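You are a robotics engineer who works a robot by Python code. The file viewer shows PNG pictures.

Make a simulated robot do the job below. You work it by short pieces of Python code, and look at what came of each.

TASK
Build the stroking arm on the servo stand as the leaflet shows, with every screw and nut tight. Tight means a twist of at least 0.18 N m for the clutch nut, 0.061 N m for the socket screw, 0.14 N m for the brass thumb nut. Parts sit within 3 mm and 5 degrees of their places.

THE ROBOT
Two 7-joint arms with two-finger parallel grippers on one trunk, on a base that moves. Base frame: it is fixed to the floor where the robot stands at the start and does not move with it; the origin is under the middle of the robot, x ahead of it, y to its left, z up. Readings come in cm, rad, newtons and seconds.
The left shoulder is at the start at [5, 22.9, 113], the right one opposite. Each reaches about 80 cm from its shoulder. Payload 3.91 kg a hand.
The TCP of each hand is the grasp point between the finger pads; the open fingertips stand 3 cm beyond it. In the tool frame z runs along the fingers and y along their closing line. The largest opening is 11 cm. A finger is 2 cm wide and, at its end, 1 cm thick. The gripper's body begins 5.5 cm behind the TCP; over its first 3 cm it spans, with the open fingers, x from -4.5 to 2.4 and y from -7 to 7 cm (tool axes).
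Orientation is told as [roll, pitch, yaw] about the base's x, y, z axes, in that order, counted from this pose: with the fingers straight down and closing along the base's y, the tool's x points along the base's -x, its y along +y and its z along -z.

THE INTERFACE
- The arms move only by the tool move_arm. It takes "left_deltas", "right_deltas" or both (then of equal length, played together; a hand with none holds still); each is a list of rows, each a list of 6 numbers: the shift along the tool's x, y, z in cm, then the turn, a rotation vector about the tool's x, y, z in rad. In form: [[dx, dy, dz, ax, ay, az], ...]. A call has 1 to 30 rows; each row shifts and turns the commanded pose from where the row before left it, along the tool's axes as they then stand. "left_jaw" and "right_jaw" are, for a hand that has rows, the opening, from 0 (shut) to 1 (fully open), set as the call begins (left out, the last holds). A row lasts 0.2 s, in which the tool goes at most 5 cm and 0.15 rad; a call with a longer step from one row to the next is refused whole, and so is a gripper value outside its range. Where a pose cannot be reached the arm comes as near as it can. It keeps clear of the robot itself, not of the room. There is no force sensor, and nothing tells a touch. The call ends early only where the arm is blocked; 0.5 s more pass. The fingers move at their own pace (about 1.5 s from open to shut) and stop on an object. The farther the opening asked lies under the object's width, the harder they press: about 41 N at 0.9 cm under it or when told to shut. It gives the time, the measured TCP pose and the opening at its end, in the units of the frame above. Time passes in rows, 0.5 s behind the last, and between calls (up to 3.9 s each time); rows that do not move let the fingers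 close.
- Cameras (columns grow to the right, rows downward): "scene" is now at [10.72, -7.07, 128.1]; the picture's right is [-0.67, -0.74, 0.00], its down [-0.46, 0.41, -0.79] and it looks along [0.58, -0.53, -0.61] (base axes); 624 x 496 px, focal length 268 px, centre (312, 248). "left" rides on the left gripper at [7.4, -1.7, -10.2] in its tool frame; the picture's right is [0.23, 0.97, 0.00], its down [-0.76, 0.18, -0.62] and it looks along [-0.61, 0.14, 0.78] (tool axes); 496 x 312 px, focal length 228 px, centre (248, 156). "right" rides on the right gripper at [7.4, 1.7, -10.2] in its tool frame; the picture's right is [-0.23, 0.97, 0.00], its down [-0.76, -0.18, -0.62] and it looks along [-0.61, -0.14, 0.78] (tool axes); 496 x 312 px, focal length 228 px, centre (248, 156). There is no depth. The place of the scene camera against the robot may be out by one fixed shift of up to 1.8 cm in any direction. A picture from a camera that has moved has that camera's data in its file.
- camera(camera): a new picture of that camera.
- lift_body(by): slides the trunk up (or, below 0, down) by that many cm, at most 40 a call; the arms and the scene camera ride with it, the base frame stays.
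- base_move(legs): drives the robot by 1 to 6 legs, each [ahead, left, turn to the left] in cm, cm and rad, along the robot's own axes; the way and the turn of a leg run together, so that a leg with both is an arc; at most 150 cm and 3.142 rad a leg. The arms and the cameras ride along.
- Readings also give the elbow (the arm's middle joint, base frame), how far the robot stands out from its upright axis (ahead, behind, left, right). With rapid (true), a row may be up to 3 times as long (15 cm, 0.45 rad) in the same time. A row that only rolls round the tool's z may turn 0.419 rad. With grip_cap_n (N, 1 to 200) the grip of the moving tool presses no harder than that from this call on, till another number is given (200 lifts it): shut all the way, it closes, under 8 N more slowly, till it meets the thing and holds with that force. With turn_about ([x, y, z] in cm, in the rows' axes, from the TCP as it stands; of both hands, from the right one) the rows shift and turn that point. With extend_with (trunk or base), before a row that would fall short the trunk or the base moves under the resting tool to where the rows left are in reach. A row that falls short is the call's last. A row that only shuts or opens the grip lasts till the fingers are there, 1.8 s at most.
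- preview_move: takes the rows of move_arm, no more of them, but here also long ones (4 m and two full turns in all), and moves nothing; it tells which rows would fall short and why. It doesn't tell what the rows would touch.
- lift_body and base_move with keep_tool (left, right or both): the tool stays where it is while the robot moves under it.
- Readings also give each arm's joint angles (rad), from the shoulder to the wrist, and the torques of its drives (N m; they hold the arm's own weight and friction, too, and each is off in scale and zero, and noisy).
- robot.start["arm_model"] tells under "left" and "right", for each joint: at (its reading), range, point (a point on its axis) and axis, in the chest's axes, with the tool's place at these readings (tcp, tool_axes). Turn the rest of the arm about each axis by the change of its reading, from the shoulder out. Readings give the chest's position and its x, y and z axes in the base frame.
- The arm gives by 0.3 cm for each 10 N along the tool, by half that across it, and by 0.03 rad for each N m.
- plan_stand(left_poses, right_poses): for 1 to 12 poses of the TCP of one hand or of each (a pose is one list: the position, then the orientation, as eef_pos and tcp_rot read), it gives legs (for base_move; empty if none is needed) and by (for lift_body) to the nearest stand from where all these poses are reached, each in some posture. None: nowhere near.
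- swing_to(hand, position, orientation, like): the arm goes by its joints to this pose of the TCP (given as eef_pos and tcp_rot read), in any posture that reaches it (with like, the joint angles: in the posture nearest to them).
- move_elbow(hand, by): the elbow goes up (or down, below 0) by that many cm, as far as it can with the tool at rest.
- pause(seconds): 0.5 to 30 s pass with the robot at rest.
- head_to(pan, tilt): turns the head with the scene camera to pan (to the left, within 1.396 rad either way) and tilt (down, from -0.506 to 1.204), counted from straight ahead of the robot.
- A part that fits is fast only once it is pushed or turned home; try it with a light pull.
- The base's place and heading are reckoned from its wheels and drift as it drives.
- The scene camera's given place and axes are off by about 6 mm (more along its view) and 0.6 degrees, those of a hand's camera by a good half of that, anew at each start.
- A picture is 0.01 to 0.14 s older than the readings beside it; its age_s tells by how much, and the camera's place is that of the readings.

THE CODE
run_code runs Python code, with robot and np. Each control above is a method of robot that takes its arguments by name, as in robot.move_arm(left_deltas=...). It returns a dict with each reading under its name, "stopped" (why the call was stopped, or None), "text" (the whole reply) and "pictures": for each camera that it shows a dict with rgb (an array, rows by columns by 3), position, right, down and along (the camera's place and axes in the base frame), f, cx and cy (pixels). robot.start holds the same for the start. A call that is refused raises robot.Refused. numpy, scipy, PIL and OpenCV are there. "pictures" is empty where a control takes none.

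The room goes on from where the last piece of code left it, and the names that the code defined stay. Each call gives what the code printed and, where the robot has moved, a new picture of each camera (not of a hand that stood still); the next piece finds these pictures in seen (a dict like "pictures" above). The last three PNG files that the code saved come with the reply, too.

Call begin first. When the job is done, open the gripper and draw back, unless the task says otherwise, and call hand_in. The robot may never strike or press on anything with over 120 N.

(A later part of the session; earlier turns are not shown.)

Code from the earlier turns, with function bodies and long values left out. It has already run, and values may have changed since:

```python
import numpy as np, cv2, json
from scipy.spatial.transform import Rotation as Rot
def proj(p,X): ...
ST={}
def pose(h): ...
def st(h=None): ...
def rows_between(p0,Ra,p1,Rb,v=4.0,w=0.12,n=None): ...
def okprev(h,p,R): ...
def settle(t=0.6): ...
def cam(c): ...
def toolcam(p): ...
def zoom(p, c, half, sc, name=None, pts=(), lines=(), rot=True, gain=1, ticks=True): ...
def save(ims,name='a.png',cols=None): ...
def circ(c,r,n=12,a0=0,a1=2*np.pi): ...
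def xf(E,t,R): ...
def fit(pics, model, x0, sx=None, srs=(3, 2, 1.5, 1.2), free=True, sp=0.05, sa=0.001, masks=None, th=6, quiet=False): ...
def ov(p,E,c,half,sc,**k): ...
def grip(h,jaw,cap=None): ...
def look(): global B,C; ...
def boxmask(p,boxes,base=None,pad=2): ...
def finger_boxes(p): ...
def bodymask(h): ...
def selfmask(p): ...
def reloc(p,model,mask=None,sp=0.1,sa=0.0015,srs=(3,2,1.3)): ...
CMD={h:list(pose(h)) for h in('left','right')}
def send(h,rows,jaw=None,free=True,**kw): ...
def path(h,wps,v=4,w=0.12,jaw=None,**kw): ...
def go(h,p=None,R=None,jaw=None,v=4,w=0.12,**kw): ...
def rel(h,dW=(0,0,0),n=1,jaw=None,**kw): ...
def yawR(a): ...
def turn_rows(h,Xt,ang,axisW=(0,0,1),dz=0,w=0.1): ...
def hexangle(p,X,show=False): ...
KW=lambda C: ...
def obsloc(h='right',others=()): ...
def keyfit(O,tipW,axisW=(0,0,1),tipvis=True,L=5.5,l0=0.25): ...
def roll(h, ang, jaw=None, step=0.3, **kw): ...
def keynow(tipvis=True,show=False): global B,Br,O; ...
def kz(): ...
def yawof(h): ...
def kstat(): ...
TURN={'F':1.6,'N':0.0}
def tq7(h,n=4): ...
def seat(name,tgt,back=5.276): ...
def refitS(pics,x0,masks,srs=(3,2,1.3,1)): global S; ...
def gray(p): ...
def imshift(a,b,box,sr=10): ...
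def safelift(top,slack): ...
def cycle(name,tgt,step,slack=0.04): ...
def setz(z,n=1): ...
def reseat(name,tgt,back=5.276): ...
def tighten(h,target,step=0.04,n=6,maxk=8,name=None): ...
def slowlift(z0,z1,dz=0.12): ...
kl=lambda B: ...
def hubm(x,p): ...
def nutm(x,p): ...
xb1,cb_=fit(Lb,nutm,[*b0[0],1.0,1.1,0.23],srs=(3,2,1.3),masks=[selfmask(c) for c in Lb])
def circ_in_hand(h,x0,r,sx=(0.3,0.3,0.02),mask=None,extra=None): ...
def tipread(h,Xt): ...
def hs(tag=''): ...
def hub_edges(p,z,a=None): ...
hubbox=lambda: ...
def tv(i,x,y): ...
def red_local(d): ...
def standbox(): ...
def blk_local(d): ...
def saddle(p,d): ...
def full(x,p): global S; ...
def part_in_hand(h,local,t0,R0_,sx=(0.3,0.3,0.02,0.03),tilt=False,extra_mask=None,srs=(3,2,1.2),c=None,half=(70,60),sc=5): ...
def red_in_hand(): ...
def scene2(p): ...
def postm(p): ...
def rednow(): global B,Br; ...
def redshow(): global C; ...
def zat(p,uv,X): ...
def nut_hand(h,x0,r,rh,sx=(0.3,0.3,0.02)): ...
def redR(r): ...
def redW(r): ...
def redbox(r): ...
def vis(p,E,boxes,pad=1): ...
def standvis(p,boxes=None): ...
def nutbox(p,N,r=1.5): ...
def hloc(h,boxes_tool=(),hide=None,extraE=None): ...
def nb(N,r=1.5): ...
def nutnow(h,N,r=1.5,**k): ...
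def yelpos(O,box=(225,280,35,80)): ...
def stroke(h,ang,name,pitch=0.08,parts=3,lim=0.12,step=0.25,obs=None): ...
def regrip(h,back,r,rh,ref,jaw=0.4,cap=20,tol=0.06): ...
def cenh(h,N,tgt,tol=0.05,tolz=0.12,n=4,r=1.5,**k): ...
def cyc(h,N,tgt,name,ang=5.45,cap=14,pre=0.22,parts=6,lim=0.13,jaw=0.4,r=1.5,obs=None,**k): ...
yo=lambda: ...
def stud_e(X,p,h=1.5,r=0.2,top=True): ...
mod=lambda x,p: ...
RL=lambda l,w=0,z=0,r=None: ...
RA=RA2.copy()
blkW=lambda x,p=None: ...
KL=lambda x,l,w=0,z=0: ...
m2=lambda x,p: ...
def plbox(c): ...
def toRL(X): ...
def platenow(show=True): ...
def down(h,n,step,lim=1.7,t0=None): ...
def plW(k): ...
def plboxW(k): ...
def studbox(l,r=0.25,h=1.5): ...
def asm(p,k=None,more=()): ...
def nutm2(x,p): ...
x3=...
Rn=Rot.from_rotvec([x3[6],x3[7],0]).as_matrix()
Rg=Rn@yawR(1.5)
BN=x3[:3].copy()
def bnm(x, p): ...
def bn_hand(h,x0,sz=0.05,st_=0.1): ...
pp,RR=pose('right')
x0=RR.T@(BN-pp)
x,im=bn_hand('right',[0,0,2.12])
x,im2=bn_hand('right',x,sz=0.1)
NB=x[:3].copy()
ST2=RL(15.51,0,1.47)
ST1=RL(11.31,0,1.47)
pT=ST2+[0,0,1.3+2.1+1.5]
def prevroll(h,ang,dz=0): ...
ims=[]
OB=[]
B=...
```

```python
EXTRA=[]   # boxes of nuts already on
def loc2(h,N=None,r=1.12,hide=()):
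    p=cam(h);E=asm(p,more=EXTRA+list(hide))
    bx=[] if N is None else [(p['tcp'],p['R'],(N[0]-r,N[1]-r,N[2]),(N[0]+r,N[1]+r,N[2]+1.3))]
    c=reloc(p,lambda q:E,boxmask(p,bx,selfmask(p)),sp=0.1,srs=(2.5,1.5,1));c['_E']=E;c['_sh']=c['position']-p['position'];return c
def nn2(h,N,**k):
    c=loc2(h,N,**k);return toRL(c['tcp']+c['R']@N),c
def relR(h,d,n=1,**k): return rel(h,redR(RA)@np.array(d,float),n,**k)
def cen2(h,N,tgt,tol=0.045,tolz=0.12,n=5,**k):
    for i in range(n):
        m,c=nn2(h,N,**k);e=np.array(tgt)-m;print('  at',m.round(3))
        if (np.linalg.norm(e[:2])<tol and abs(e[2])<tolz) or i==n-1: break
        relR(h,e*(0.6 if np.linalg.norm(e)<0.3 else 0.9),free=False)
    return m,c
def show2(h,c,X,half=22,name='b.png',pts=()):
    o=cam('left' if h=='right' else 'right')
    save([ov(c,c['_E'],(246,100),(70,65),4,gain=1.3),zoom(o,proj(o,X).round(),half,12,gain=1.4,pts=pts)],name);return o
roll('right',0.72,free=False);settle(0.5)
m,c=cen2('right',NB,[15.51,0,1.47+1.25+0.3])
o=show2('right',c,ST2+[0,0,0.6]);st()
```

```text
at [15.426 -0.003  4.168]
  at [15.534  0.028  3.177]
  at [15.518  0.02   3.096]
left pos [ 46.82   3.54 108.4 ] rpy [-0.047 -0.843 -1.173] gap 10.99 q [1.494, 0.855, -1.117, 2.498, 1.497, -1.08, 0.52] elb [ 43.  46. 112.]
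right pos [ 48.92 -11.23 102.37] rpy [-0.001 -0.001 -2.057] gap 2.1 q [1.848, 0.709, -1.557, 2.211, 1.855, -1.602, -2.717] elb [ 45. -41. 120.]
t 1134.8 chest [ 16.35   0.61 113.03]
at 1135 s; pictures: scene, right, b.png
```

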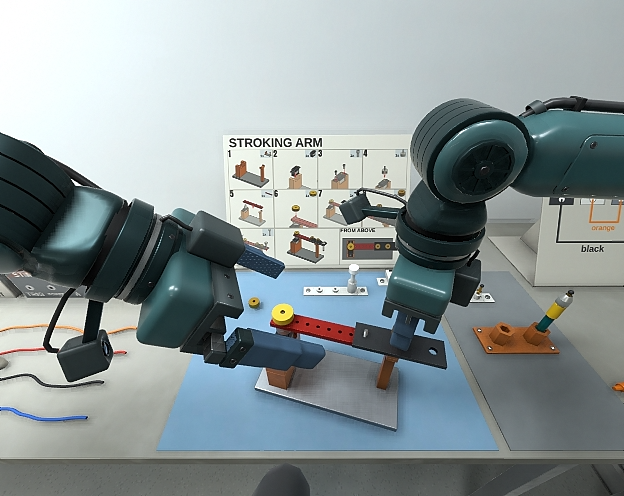

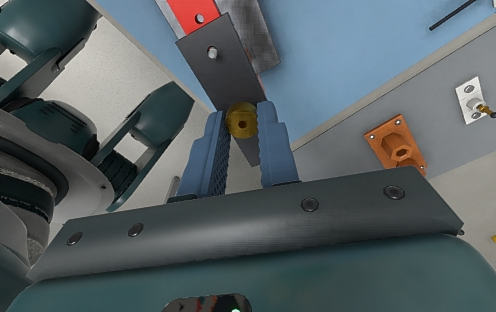

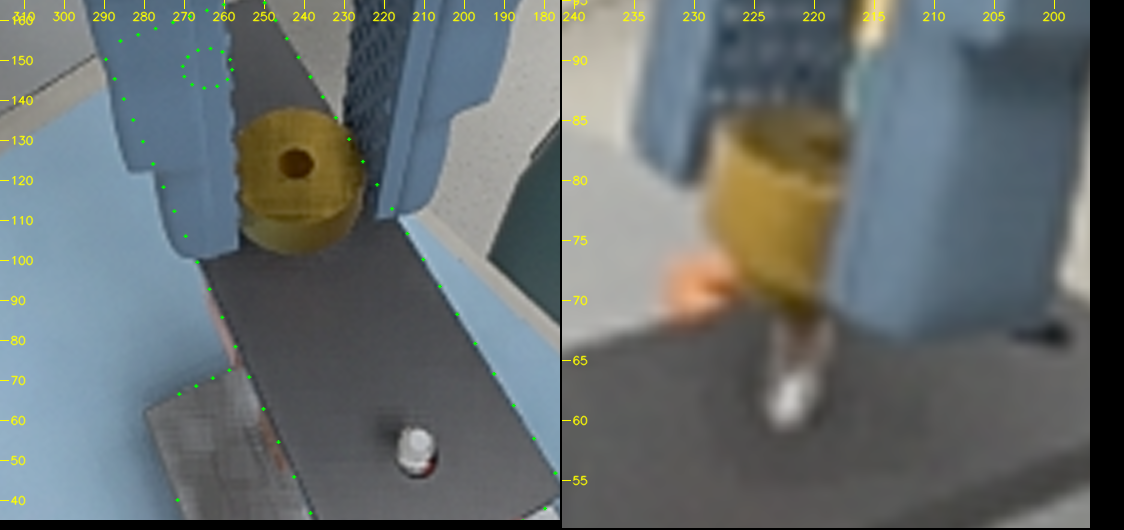

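```python
T0=np.mean([settle(0.5)['right_joint torques'] for _ in range(3)],0);print(T0)
for i in range(10):
    rel('right',[0,0,-0.12],free=False);t=np.array(ST['right_joint torques']);m,c=nn2('right',NB)
    print('cmd',toRL(CMD['right'][0]).round(2),'nut',m.round(2),t)
    if T0[0]-t[0]>1.3: break
o=show2('right',c,ST2+[0,0,0.3])
```

```text
[10.407 -0.507  5.45  -1.773 -0.057 -0.013 -0.033]
cmd [15.61 -0.01  5.13] nut [15.54 -0.09  2.98] [ 9.97  0.02  5.38 -1.51 -0.13  0.06  0.02]
cmd [15.61 -0.01  5.01] nut [15.53  0.01  2.87] [10.06 -0.78  5.29 -1.97 -0.14  0.06 -0.06]
cmd [15.61 -0.01  4.89] nut [15.53  0.01  2.77] [ 9.81 -0.68  5.17 -1.55 -0.14  0.09  0.  ]
cmd [15.61 -0.01  4.77] nut [15.54 -0.    2.74] [ 9.23 -0.29  4.76 -1.4  -0.24  0.24  0.  ]
cmd [15.61 -0.01  4.65] nut [15.58 -0.02  2.49] [10.02 -0.31  5.49 -1.55 -0.16  0.16  0.  ]
cmd [15.61 -0.01  4.53] nut [15.58 -0.03  2.4 ] [ 9.92 -0.76  5.79 -1.47 -0.11  0.64 -0.01]
cmd [15.61 -0.01  4.41] nut [15.61 -0.02  2.27] [10.27 -0.85  5.83 -1.42 -0.11  0.79 -0.08]
cmd [15.61 -0.01  4.29] nut [15.61 -0.02  2.28] [ 8.91 -0.84  5.15 -1.34 -0.2   0.78 -0.05]
at 1140 s; pictures: scene, right, b.png
```

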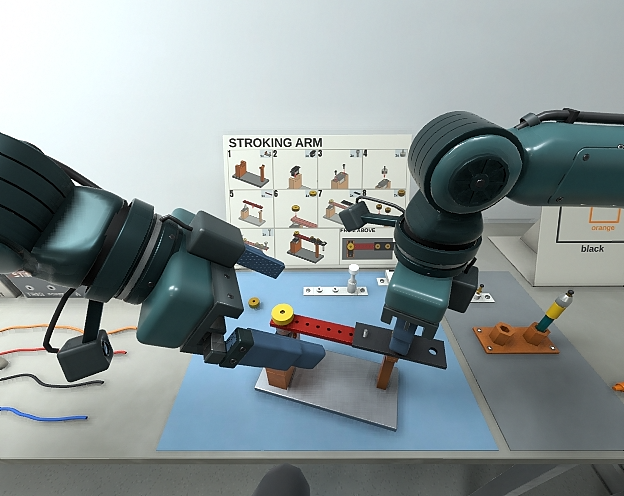

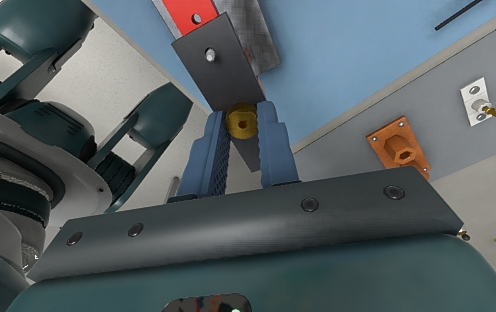

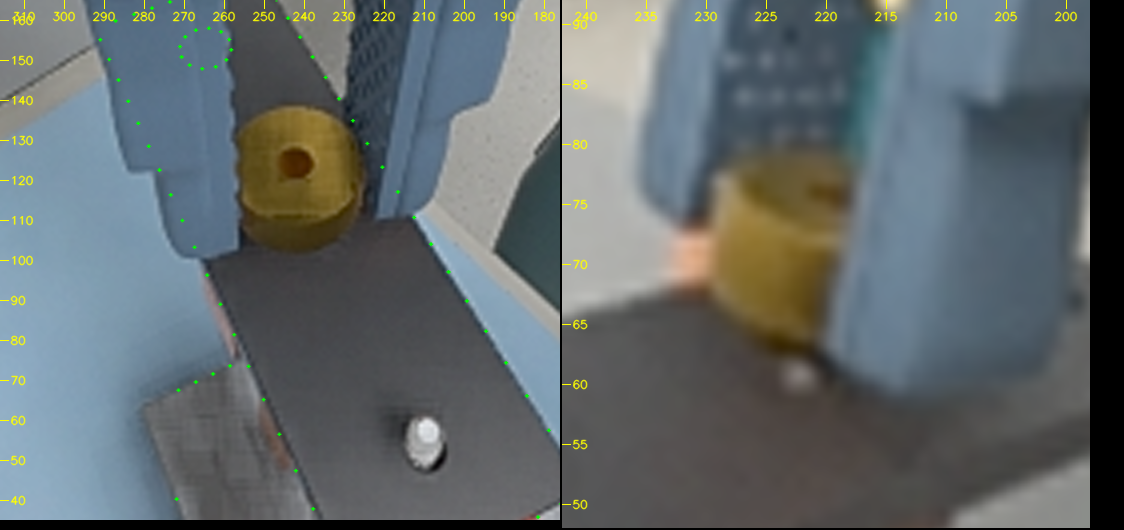

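```python
NB=np.array([0.15,-0.015,2.01])
relR('right',[0.06,0,-0.03],free=False);print(ST['right_joint torques'])
def stroke2(h,ang,name,Xt,pitch=0.07,parts=6,lim=0.12,step=0.2):
    for k in range(parts):
        a=ang/parts;n=int(np.ceil(a/step))
        rows=turn_rows(h,np.array(Xt),-a,dz=-pitch*a/2/np.pi,w=0.14 if np.linalg.norm(Xt[:2])>0 else step)
        send(h,rows,free=False);TURN[name]+=a
        tq=ST[h+'_joint torques'];pp,RR=pose(h)
        print(' turns %.2f'%(TURN[name]/6.283),'j7',ST[h+'_joint angles'][6],'read',toRL(pp+RR@Xt).round(2),tq)
        if abs(tq[6])>lim: return False
    return True
TURN['b2']=0
stroke2('right',5.4,'b2',NB,lim=0.16)
m,c=nn2('right',NB);print(m)
o=show2('right',c,ST2+[0,0,0.3]);st()
```

```text
[9.74, -1.16, 5.31, -0.5, 0.34, 0.75, -0.02]
 turns 0.14 j7 -1.826 read [15.55 -0.01  2.23] [9.91, -1.53, 4.94, -1.89, -0.07, 0.65, 0.03]
 turns 0.29 j7 -0.939 read [15.54  0.13  2.37] [9.64, -1.83, 4.7, -1.71, -0.07, 0.51, -0.02]
 turns 0.43 j7 -0.066 read [15.52 -0.02  2.2 ] [8.86, -2.01, 4.67, -1.4, 0.58, 0.63, 0.02]
 turns 0.57 j7 0.808 read [15.67  0.1   2.23] [10.2, -1.95, 5.32, -2.56, 0.17, 0.61, 0.02]
 turns 0.72 j7 1.674 read [15.59  0.1   2.3 ] [9.54, -1.46, 4.62, -1.44, 0.58, 0.14, 0.01]
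 turns 0.86 j7 2.524 read [15.5   0.03  2.2 ] [9.14, -1.33, 4.36, -1.63, 0.66, -0.08, 0.02]
[15.57  -0.     2.274]
left pos [ 46.83   3.52 108.37] rpy [-0.048 -0.842 -1.172] gap 10.99 q [1.491, 0.855, -1.121, 2.499, 1.491, -1.077, 0.522] elb [ 43.  45. 112.]
right pos [ 49.03 -11.34 101.31] rpy [ 0.003  0.001 -1.177] gap 2.09 q [2.354, 0.59, -2.135, 2.225, 2.063, -1.164, 2.524] elb [ 41. -38. 131.]
t 1151.4 chest [ 16.36   0.52 113.26]
at 1151 s; pictures: scene, right, b.png
```

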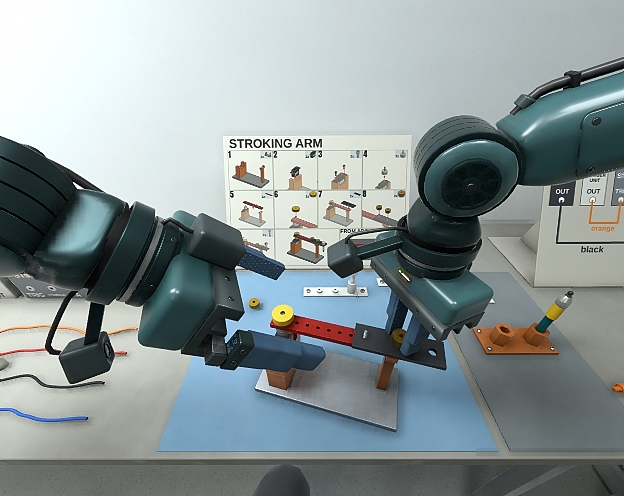

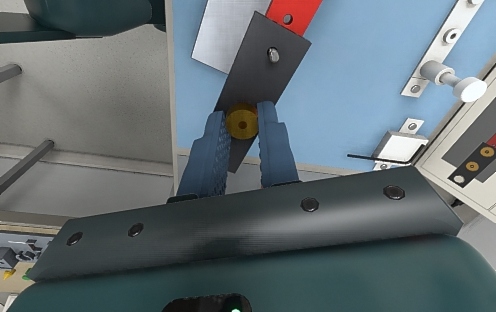

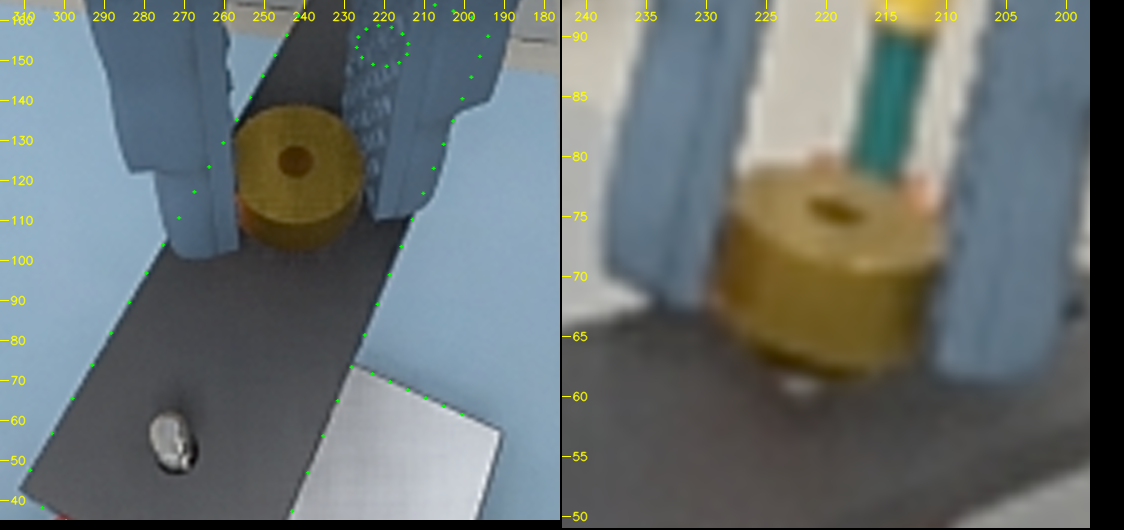

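```python
N0=np.array([0,-0.015,2.01])
def back(h,ang,pre=0.1,jaw=0.28):
    rel(h,[0,0,pre],free=False);g=grip(h,jaw);settle(0.5)
    assert ST[h+'_finger_gap']>2.8
    roll(h,ang,step=0.38,free=False);settle(0.5)
def cyc2(h,N,tgt,name,ang=5.4,cap=14,pre=0.15,parts=6,lim=0.11):
    m,c=cen2(h,N,tgt)
    grip(h,0,cap);settle(0.5);g=ST[h+'_finger_gap']
    rel(h,[0,0,-pre],free=False);print(' gap',g,ST[h+'_joint torques'])
    t0=TURN[name];ok=stroke2(h,ang,name,np.array([0,0,N[2]]),parts=parts,lim=lim)
    if not ok: return False
    back(h,TURN[name]-t0,pre*0.7);return True
back('right',5.4)
OO=[cam('left')]
ok=cyc2('right',N0,[15.54,-0.01,2.28],'b2');OO.append(cam('left'))
if ok: ok=cyc2('right',N0,[15.54,-0.01,2.22],'b2');OO.append(cam('left'))
save([zoom(o,(220,68),16,12,gain=1.4) for o in OO],'b.png');st()
```

```text
at [15.648  0.066  2.264]
  at [15.576  0.042  2.274]
  at [15.553  0.046  2.276]
  at [15.579 -0.056  2.258]
  at [15.556  0.033  2.377]
 gap 2.11 [8.45, -0.27, 4.24, -1.2, -0.22, 0.23, -0.02]
 turns 1.00 j7 -1.827 read [15.53  0.08  2.2 ] [9.32, -1.62, 4.71, -1.59, -0.19, 0.57, 0.03]
 turns 1.15 j7 -0.942 read [15.52  0.08  2.18] [9.18, -0.67, 4.59, -1.66, -0.13, 0.05, -0.07]
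 turns 1.29 j7 -0.061 read [15.51  0.09  2.16] [9.28, -1.04, 4.45, -1.83, 0.15, -0.09, 0.0]
 turns 1.43 j7 0.82 read [15.51  0.07  2.25] [8.99, -1.69, 4.16, -1.01, 0.49, 0.03, 0.03]
 turns 1.58 j7 1.679 read [15.52  0.07  2.24] [8.74, -1.9, 4.02, -0.9, 0.55, 0.13, 0.01]
 turns 1.72 j7 2.524 read [15.53  0.06  2.22] [9.5, -0.45, 4.33, -2.41, 0.18, 0.12, 0.02]
  at [15.534 -0.052  2.278]
 gap 2.12 [9.02, -0.28, 4.92, -1.23, -0.18, 0.16, -0.03]
 turns 1.86 j7 -1.831 read [15.55  0.06  2.22] [9.82, -1.19, 4.58, -1.55, 0.03, 0.0, 0.03]
 turns 2.01 j7 -0.946 read [15.56  0.06  2.21] [9.43, -1.73, 5.44, -1.6, -0.06, 0.49, -0.1]
 turns 2.15 j7 -0.058 read [15.56  0.03  2.2 ] [10.13, -1.83, 5.45, -2.16, 0.18, 0.56, 0.03]
 turns 2.29 j7 0.819 read [15.55  0.04  2.18] [10.17, -0.74, 5.2, -1.95, 0.03, 0.26, 0.0]
 turns 2.44 j7 1.686 read [15.54  0.04  2.17] [9.86, -1.82, 5.24, -2.61, 0.17, 0.53, 0.03]
 turns 2.58 j7 2.527 read [15.64  0.06  2.09] [9.49, -0.38, 4.77, -2.67, -0.07, 0.21, 0.0]
left pos [ 46.8    3.53 108.38] rpy [-0.044 -0.843 -1.174] gap 10.99 q [1.491, 0.855, -1.121, 2.499, 1.492, -1.079, 0.522] elb [ 43.  46. 112.]
right pos [ 48.83 -11.19 101.32] rpy [ 0.    -0.003 -2.049] gap 3.07 q [1.813, 0.707, -1.56, 2.222, 1.82, -1.593, -2.716] elb [ 45. -41. 119.]
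t 1190.3 chest [ 16.32   0.55 113.27]
at 1190 s; pictures: scene, right, b.png
```

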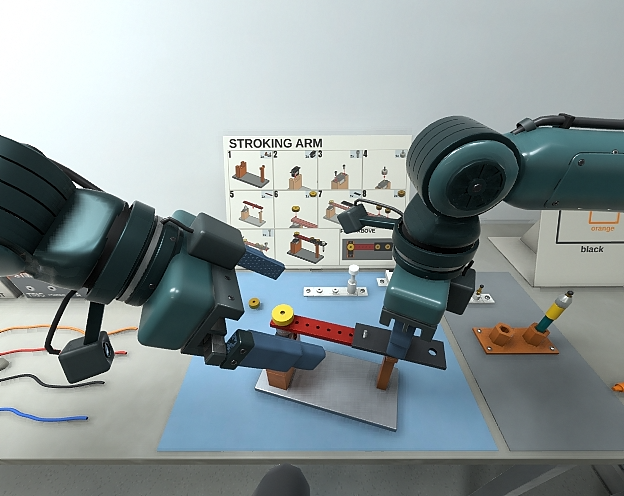

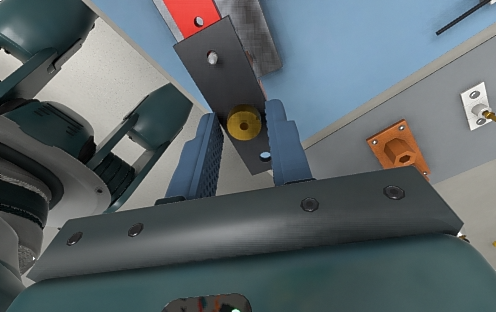

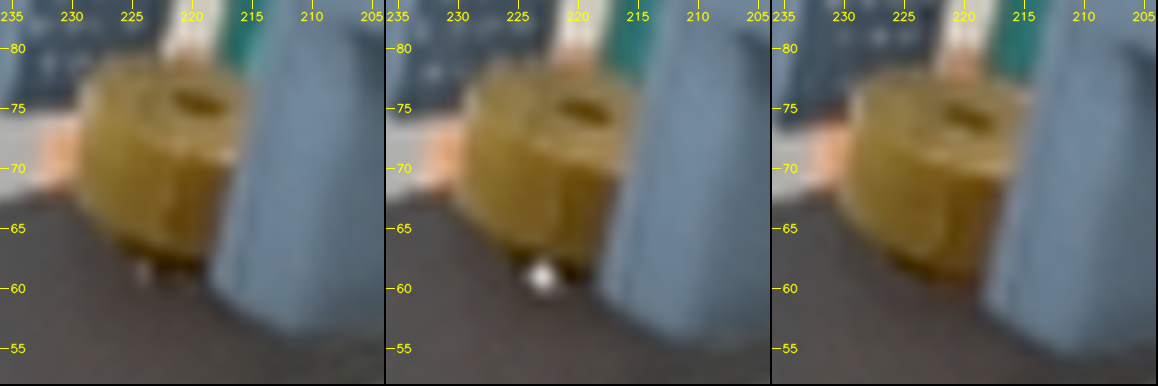

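```python
OO=OO[-1:]
for z in (2.16,2.10,2.04):
    ok=cyc2('right',N0,[15.54,-0.01,z],'b2',parts=8,lim=0.11);OO.append(cam('left'))
    if not ok: break
save([zoom(o,(220,68),16,12,gain=1.4) for o in OO],'b.png');st()
```

```text
at [15.547 -0.047  2.176]
 gap 2.11 [9.08, -0.22, 4.79, -1.09, -0.18, 0.16, -0.01]
 turns 2.69 j7 -2.047 read [15.55 -0.04  2.17] [9.76, -1.01, 4.79, -1.38, -0.04, 0.1, -0.03]
 turns 2.79 j7 -1.384 read [15.52  0.05  2.17] [9.97, -1.16, 4.48, -1.65, 0.0, 0.04, -0.03]
 turns 2.90 j7 -0.719 read [15.52  0.04  2.16] [10.18, -1.5, 5.27, -2.0, 0.04, 0.5, 0.02]
 turns 3.01 j7 -0.059 read [15.52  0.03  2.15] [10.17, -1.85, 5.34, -1.99, 0.2, 0.63, -0.02]
 turns 3.12 j7 0.606 read [15.52  0.    2.14] [9.71, -1.62, 5.32, -1.47, 0.54, 0.49, 0.04]
 turns 3.22 j7 1.253 read [15.51  0.01  2.13] [10.17, -1.41, 4.99, -2.17, 0.02, 0.18, 0.0]
 turns 3.33 j7 1.899 read [15.59  0.06  2.11] [9.75, -0.43, 5.06, -2.07, 0.14, -0.12, -0.03]
 turns 3.44 j7 2.532 read [15.58  0.07  2.1 ] [9.8, -0.89, 4.4, -2.73, 0.06, 0.09, 0.02]
  at [15.616 -0.051  2.15 ]
  at [15.533 -0.069  2.164]
  at [15.516 -0.066  2.17 ]
  at [15.477  0.077  2.087]
  at [15.595  0.001  2.085]
 gap 2.13 [9.0, -0.19, 4.75, -1.13, -0.22, 0.17, -0.03]
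 turns 3.55 j7 -2.047 read [15.66  0.07  2.02] [9.69, -0.24, 4.71, -1.27, 0.0, 0.13, 0.02]
 turns 3.65 j7 -1.386 read [15.65  0.06  2.02] [9.7, -1.18, 4.31, -1.38, -0.04, 0.06, 0.0]
 turns 3.76 j7 -0.723 read [15.62  0.06  2.01] [9.99, -0.75, 5.03, -1.75, 0.1, -0.05, 0.01]
 turns 3.87 j7 -0.056 read [15.61  0.07  2.  ] [8.67, -0.6, 4.92, -1.45, -0.1, 0.18, -0.08]
 turns 3.98 j7 0.604 read [15.62  0.08  1.99] [9.46, -1.56, 4.16, -1.88, 0.16, 0.13, 0.06]
 turns 4.08 j7 1.255 read [15.64  0.07  1.98] [9.86, -1.52, 4.81, -1.33, 0.42, -0.04, 0.07]
 turns 4.19 j7 1.904 read [15.63  0.02  1.98] [10.09, -1.15, 4.61, -2.8, 0.08, 0.06, 0.11]
 turns 4.30 j7 2.541 read [15.41  0.09  1.98] [9.3, -1.33, 3.87, -1.98, 0.04, -0.1, 0.07]
  at [15.609 -0.018  2.01 ]
  at [15.609 -0.022  2.007]
  at [15.417  0.056  2.054]
  at [15.613 -0.034  2.094]
  at [15.514 -0.061  2.03 ]
 gap 2.09 [8.98, -0.24, 4.83, -1.16, -0.15, 0.15, -0.02]
 turns 4.40 j7 -2.049 read [15.56  0.04  1.85] [10.64, -0.06, 5.11, -1.23, 0.06, 0.14, 0.09]
 turns 4.51 j7 -1.377 read [15.56  0.11  1.85] [10.55, -1.14, 5.3, -1.57, 0.02, -0.05, 0.02]
 turns 4.62 j7 -0.719 read [15.48  0.12  1.95] [10.12, -1.13, 5.33, -1.74, 0.08, -0.05, -0.04]
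 turns 4.73 j7 -0.058 read [15.45  0.13  1.94] [10.36, -1.01, 5.13, -1.95, 0.07, 0.0, 0.08]
 turns 4.83 j7 0.604 read [15.44  0.17  1.92] [9.94, -1.04, 4.91, -1.28, 0.57, 0.13, 0.11]
 turns 4.94 j7 1.258 read [15.5   0.07  1.85] [10.03, -1.08, 4.91, -2.03, 0.04, -0.04, 0.0]
 turns 5.05 j7 1.916 read [15.49  0.04  1.84] [10.08, -1.28, 4.56, -2.55, 0.03, -0.01, -0.01]
 turns 5.16 j7 2.557 read [15.39  0.03  1.84] [9.93, -0.97, 4.57, -2.65, 0.04, -0.02, 0.11]
left pos [ 46.75   3.47 108.23] rpy [-0.045 -0.843 -1.175] gap 10.99 q [1.492, 0.855, -1.121, 2.499, 1.492, -1.079, 0.522] elb [ 43.  45. 112.]
right pos [ 49.07 -11.11 100.89] rpy [-0.001  0.    -2.049] gap 3.08 q [1.791, 0.707, -1.546, 2.22, 1.808, -1.602, -2.714] elb [ 45. -41. 118.]
t 1246.7 chest [ 16.41   0.5  113.1 ]
at 1247 s; pictures: scene, b.png
```

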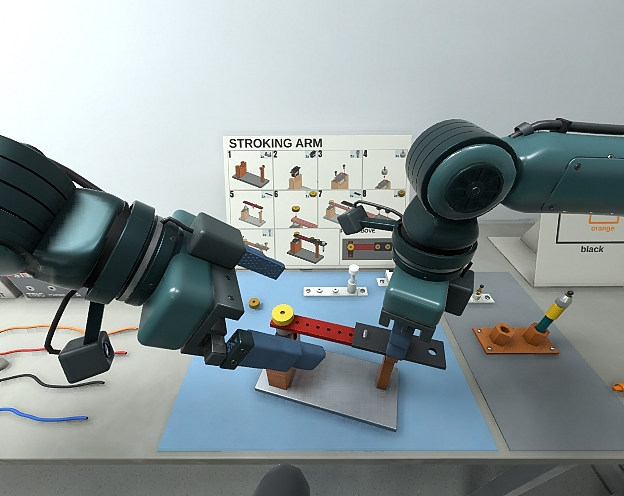

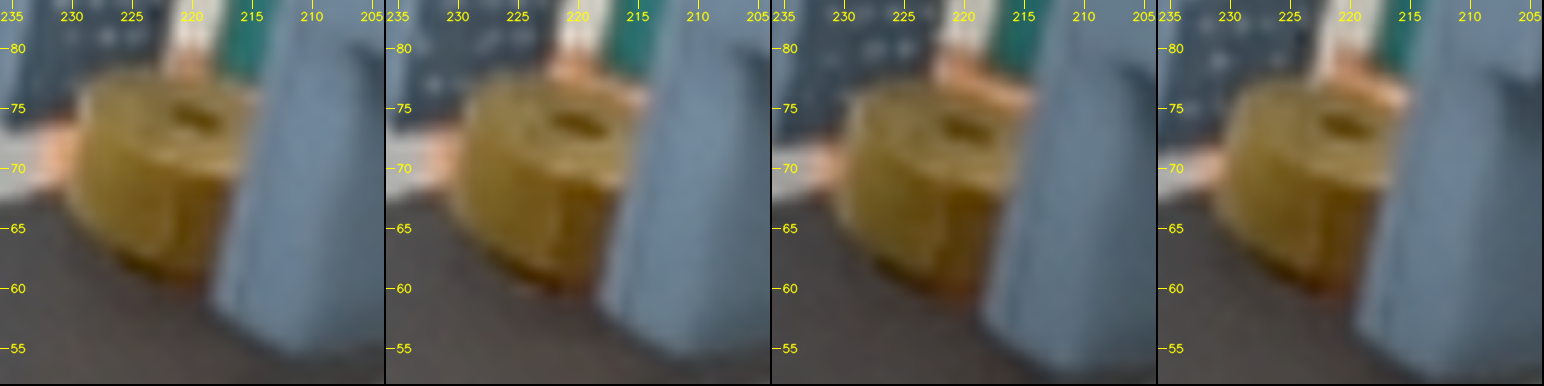

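```python
roll('right',-0.3,free=False)
m,c=cen2('right',N0,[15.54,-0.01,2.02])
b0=[]
for i in range(8): roll('right',-0.03,free=False);b0.append(ST['right_joint torques'][6])
print('open baseline',b0,np.mean(b0))
grip('right',0,200);settle(0.5);rel('right',[0,0,-0.12],free=False);print(ST['right_finger_gap'],ST['right_joint torques'])
Oref=cam('left')
tighten('right',0.2,step=0.04,n=6,maxk=6,name='b2')
O=cam('left')
save([zoom(o,(235,55),(55,35),7,gain=1.4) for o in (Oref,O)],'b.png');st()
```

```text
at [15.499 -0.007  1.998]
open baseline [-0.04, 0.0, 0.0, 0.01, -0.01, 0.0, 0.0, -0.01] -0.00625
2.04 [8.99, -0.45, 4.89, -0.35, 0.31, 0.17, -0.01]
j7 -1.948 [0.08, 0.09, 0.11, 0.16, 0.17, 0.17] 0.13
j7 -1.716 [0.17, 0.17, 0.19, 0.21, 0.16, 0.2] 0.183
j7 -1.482 [0.19, 0.23, 0.23, 0.21, 0.24, 0.2] 0.217
left pos [ 46.68   3.4  108.36] rpy [-0.044 -0.842 -1.171] gap 10.99 q [1.492, 0.855, -1.119, 2.499, 1.492, -1.079, 0.522] elb [ 43.  46. 112.]
right pos [ 48.9  -11.17 101.12] rpy [0.    0.002 2.984] gap 2.02 q [1.892, 0.705, -1.648, 2.224, 1.841, -1.529, -1.482] elb [ 45. -41. 121.]
t 1261.0 chest [ 16.37   0.53 113.23]
at 1261 s; pictures: scene, right, b.png
```

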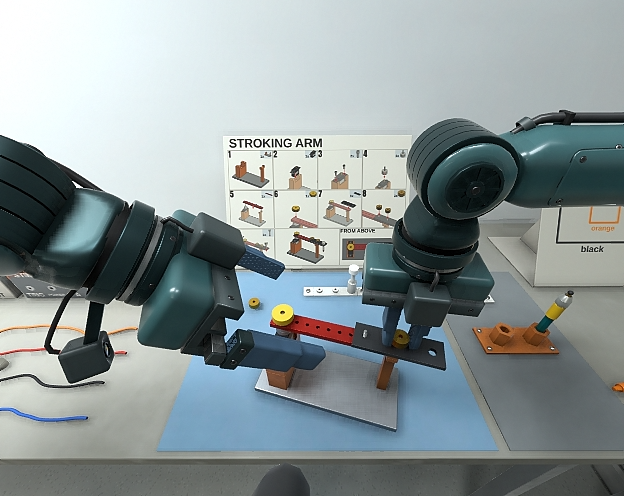

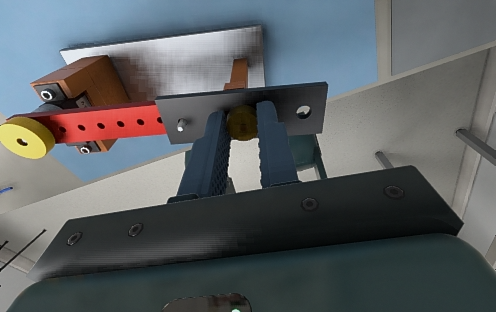

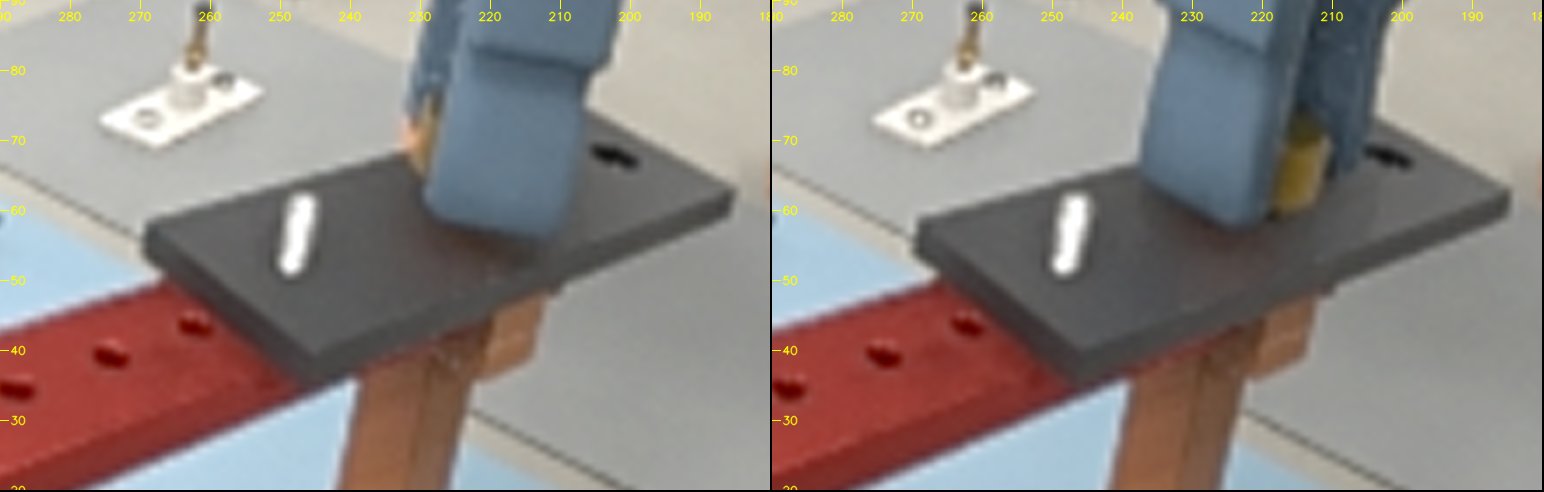

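```python
rel('right',[0,0,0.1],free=False);grip('right',0.29);settle(0.5);print(ST['right_finger_gap'])
rel('right',[0,0,6],3)
EXTRA=[(RL(15.51),redR(RA),(-1.12,-1.12,0.5),(1.12,1.12,1.95))]
BN1=np.array(xb1[:3])
roll('right',1.9-2.98)
def prevpath(h,wps):
    p0,Ra=CMD[h];rows=[]
    for p,R in wps:
        R=Ra if R is None else R;rows+=rows_between(p0,Ra,np.array(p,float),R,n=2);p0,Ra=np.array(p,float),R
    return robot.preview_move(**{h+'_deltas':[[float(x) for x in q] for q in rows]})['text']
wps=[([63,-8,107.5],yawR(1.9)),([BN1[0],BN1[1],104],None),(BN1+[0,0,11],None),(BN1+[0,0,2],None)]
print(prevpath('right',wps));st()
```

```text
3.22
every row is in reach
left pos [ 46.68   3.41 108.34] rpy [-0.047 -0.844 -1.172] gap 10.99 q [1.492, 0.855, -1.119, 2.499, 1.494, -1.079, 0.522] elb [ 43.  46. 112.]
right pos [ 48.93 -11.19 107.16] rpy [-0.     0.002  1.892] gap 3.22 q [2.122, 0.689, -1.695, 2.149, 2.051, -1.541, -0.466] elb [ 43. -40. 126.]
t 1265.0 chest [ 16.37   0.53 113.2 ]
at 1265 s; pictures: scene, right
```

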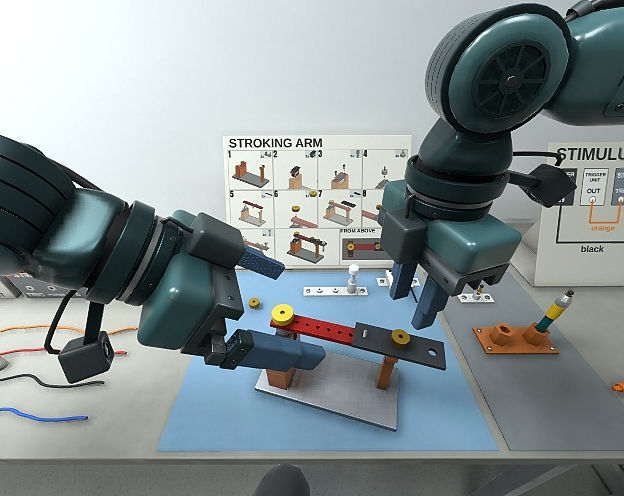

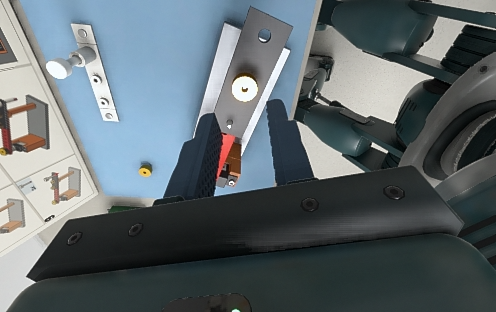

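```python
path('right',wps[:3],v=3,jaw=0.34);settle(0.5)
N1=cam('right')
x,_=fit([N1],nutm2,np.r_[BN1,1.07,0.9,0.24,0,0],sx=[1,1,0.05,0.02,0.1,0.02,0.1,0.1],free=False,masks=[selfmask(N1)])
BN1[:2]=x[:2]
go('right',BN1+[0,0,4.5],None,v=2.5);go('right',BN1+[0,0,2.05],None,v=1);settle(0.5)
N2=cam('right')
x3,cs=fit([N1,N2],nutm2,x,sx=[1,1,0.1,0.02,0.1,0.02,0.1,0.1],free=True,sp=0.06,masks=[selfmask(N1),selfmask(N2)])
pp,RR=pose('right');print(RR.T@(BN1-pp))
xh,im=bn_hand('right',[0,0,2.05],sz=0.02);print(xh)
save([ov(c,nutm2(x3,c),proj(c,x3[:3]).round(),30,8,gain=1.3) for c in cs]+[im],'b.png');st()
```

```text
fit [65.658 11.417 86.544  1.072  0.89   0.235  0.262  0.008] sd [0.01  0.02  0.05  0.008 0.1   0.01  0.023 0.029] n 46 med 0.13
fit [65.668 11.407 86.508  1.069  0.861  0.236  0.248  0.024] sd [0.043 0.062 0.091 0.008 0.086 0.007 0.022 0.027] n 81 med 0.17
[0.149 0.088 2.356]
[ 0.231 -0.019  2.064  0.002 -0.019]
left pos [ 46.68   3.41 108.37] rpy [-0.046 -0.842 -1.174] gap 10.99 q [1.485, 0.857, -1.126, 2.503, 1.482, -1.075, 0.522] elb [ 43.  46. 113.]
right pos [65.69 11.59 88.9 ] rpy [-0.003  0.001  1.9  ] gap 3.73 q [1.616, -0.209, -1.878, 0.948, 1.796, -1.344, -0.775] elb [ 51. -14. 114.]
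t 1271.4 chest [ 16.23   0.41 113.45]
at 1271 s; pictures: scene, right, b.png
```

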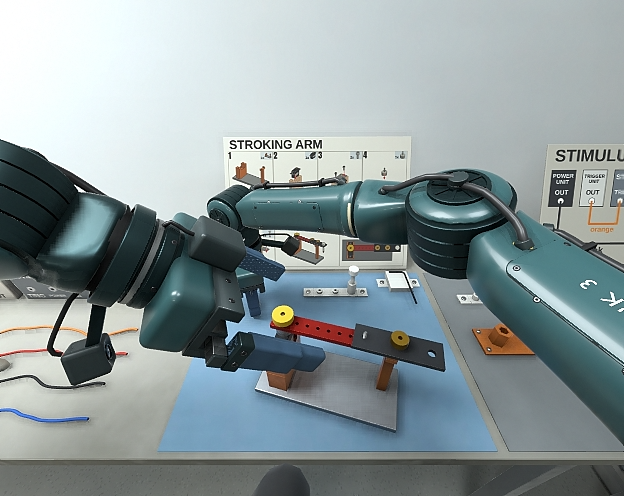

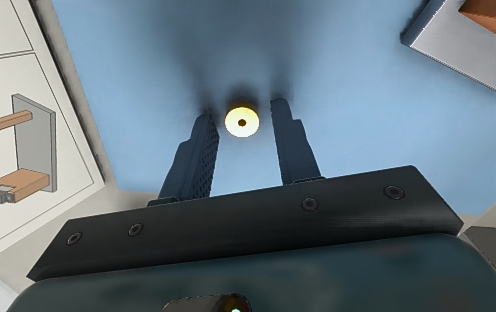

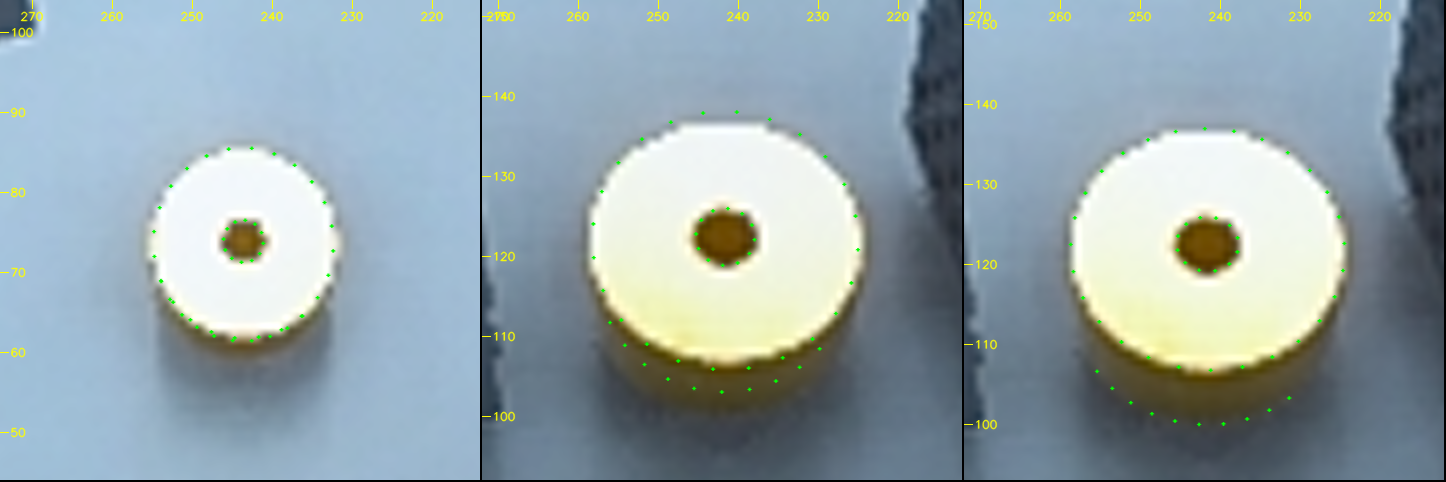

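```python
print(CMD['right'][0])
send('right',[[0.08,0,0.2,0,0,0]],free=False);settle(0.5)
pp,RR=pose('right');x0=RR.T@(BN1-pp);print(pp,x0)
xh,im=bn_hand('right',x0,sz=0.02);print(xh)
xh2,im=bn_hand('right',x0,sz=0.3,st_=0.001);print(xh2,ST['right_joint torques'])
```

```text
[65.665 11.442 88.639]
[65.614 11.359 88.72 ] [-0.043 -0.054  2.176]
[-0.029 -0.088  2.165  0.005 -0.043]
[ 0.056 -0.063  1.998  0.    -0.   ] [14.7, 0.08, 4.85, -1.44, -0.04, -0.05, -0.02]
at 1272 s; pictures: scene
```

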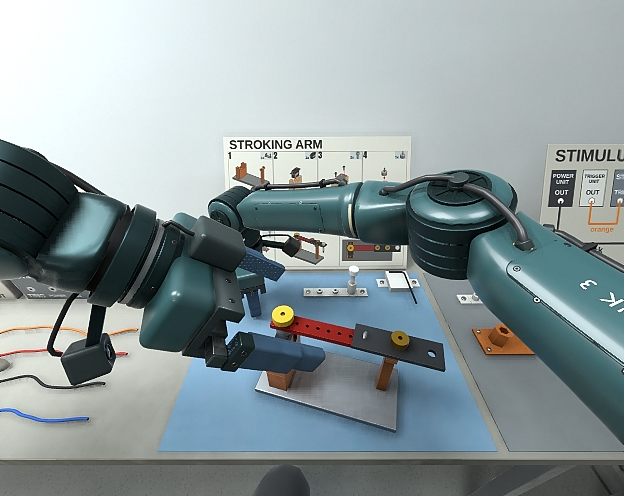

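```python
print(grip('right',0,20));settle(0.5)
rel('right',[0,0,2],2)
pT=ST1+[0,0,1.3+2.1+1.5]
wps2=[([BN1[0],BN1[1],104],None),([63,-6,106],None),([pT[0],pT[1],106],None),(pT,None)]
print(prevpath('right',wps2))
path('right',wps2,v=3);settle(0.5)
xh,im=bn_hand('right',[0.02,0,2.08],sz=0.02);print(xh)
xh2,_=bn_hand('right',[0.02,0,2.08],sz=0.3,st_=0.001);print(xh2)
NB=xh[:3].copy()
B,C=look();X=C['tcp']+C['R']@NB
print(prevroll('right',2.33,2.3));print(prevroll('right',-3.1,2.3))
save([im,zoom(B,proj(B,X-[0,0,0.5]).round(),22,12,gain=1.4,lines=[circ(X,1.09,24)[list(range(24))+[0],:3]])],'b.png');st()
```

```text
2.11
every row is in reach
[ 0.016 -0.02   2.078  0.029 -0.028]
[ 0.076 -0.001  1.955  0.    -0.   ]
every row is in reach
every row is in reach
left pos [ 46.67   3.41 108.37] rpy [-0.046 -0.842 -1.174] gap 10.99 q [1.492, 0.855, -1.119, 2.499, 1.494, -1.079, 0.522] elb [ 43.  46. 112.]
right pos [ 49.94  -7.34 103.53] rpy [-0.003  0.001  1.9  ] gap 2.11 q [2.046, 0.553, -1.735, 2.103, 1.965, -1.454, -0.408] elb [ 46. -37. 126.]
t 1279.8 chest [ 16.26   0.61 113.02]
at 1280 s; pictures: scene, right, b.png
```

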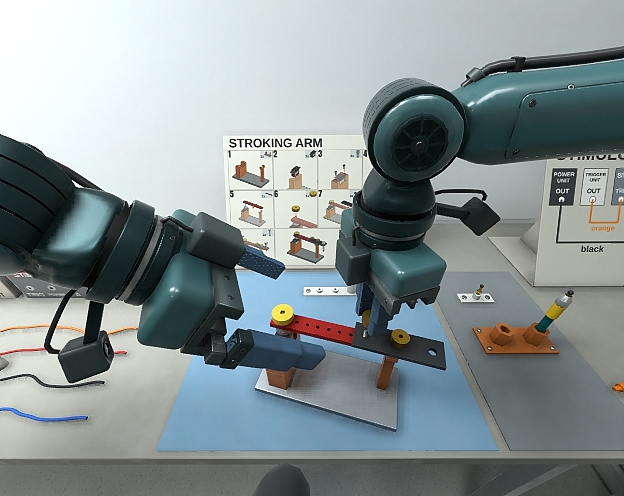

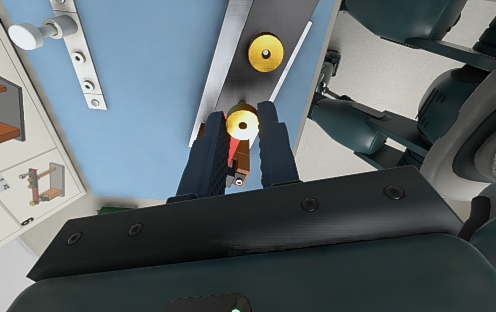

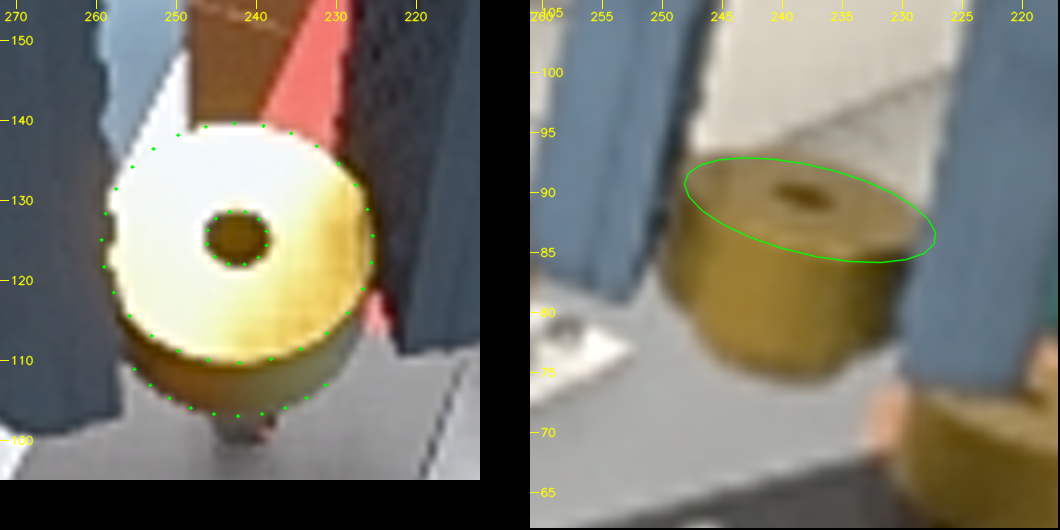

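```python
NB=np.array([0.075,-0.015,1.98])
pl,Rl=pose('left');print(okprev('left',pl+[1.5,3.5,0],Rl))
CMD['left']=[pl,Rl];go('left',pl+[1.5,3.5,0],None,v=2)
roll('right',2.33,free=False);settle(0.5)
m,c=cen2('right',NB,[11.33,-0.01,1.47+1.3+0.3])
T0=np.mean([settle(0.5)['right_joint torques'] for _ in range(3)],0);print(T0)
for i in range(10):
    rel('right',[0,0,-0.12],free=False);t=np.array(ST['right_joint torques']);m,c=nn2('right',NB)
    print('cmd',toRL(CMD['right'][0]).round(2),'nut',m.round(2),t)
    if T0[0]-t[0]>1.3: break
o=show2('right',c,ST1+[0,0,0.3]);st()
```

```text
(True, 'every row is in reach')
  at [11.308 -0.112  4.383]
  at [11.344  0.066  3.33 ]
  at [11.282  0.026  3.19 ]
  at [11.454 -0.05   3.128]
  at [11.442 -0.028  3.151]
[11.15  -0.06   5.83  -1.527 -0.06  -0.01  -0.037]
cmd [11.31  0.03  4.81] nut [11.23 -0.05  2.98] [10.83  0.43  5.72 -1.25 -0.12  0.06 -0.07]
cmd [11.31  0.03  4.69] nut [11.23  0.02  2.87] [10.73  0.09  5.43 -1.15 -0.09  0.18  0.  ]
cmd [11.31  0.03  4.57] nut [11.23  0.01  2.87] [10.    0.12  5.07 -1.06 -0.19  0.26 -0.05]
cmd [11.31  0.03  4.45] nut [11.45  0.01  2.52] [10.8   0.34  5.9  -1.24 -0.12  0.07 -0.05]
cmd [11.31  0.03  4.33] nut [11.32  0.01  2.38] [10.89 -0.47  6.06 -1.37 -0.17  0.27  0.  ]
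cmd [11.31  0.03  4.21] nut [11.31  0.01  2.39] [ 9.81 -1.02  5.51 -1.36 -0.2   0.68  0.  ]
left pos [ 48.06   6.82 108.21] rpy [-0.046 -0.845 -1.175] gap 10.99 q [1.44, 1.005, -1.072, 2.478, 1.616, -1.045, 0.33] elb [ 40.  49. 112.]
right pos [ 50.05  -7.18 101.46] rpy [ 0.003 -0.002 -2.044] gap 2.06 q [1.794, 0.557, -1.545, 2.117, 1.806, -1.599, -2.672] elb [ 48. -37. 119.]
t 1289.8 chest [ 16.3    0.49 113.22]
at 1290 s; pictures: scene, right, left, b.png
```

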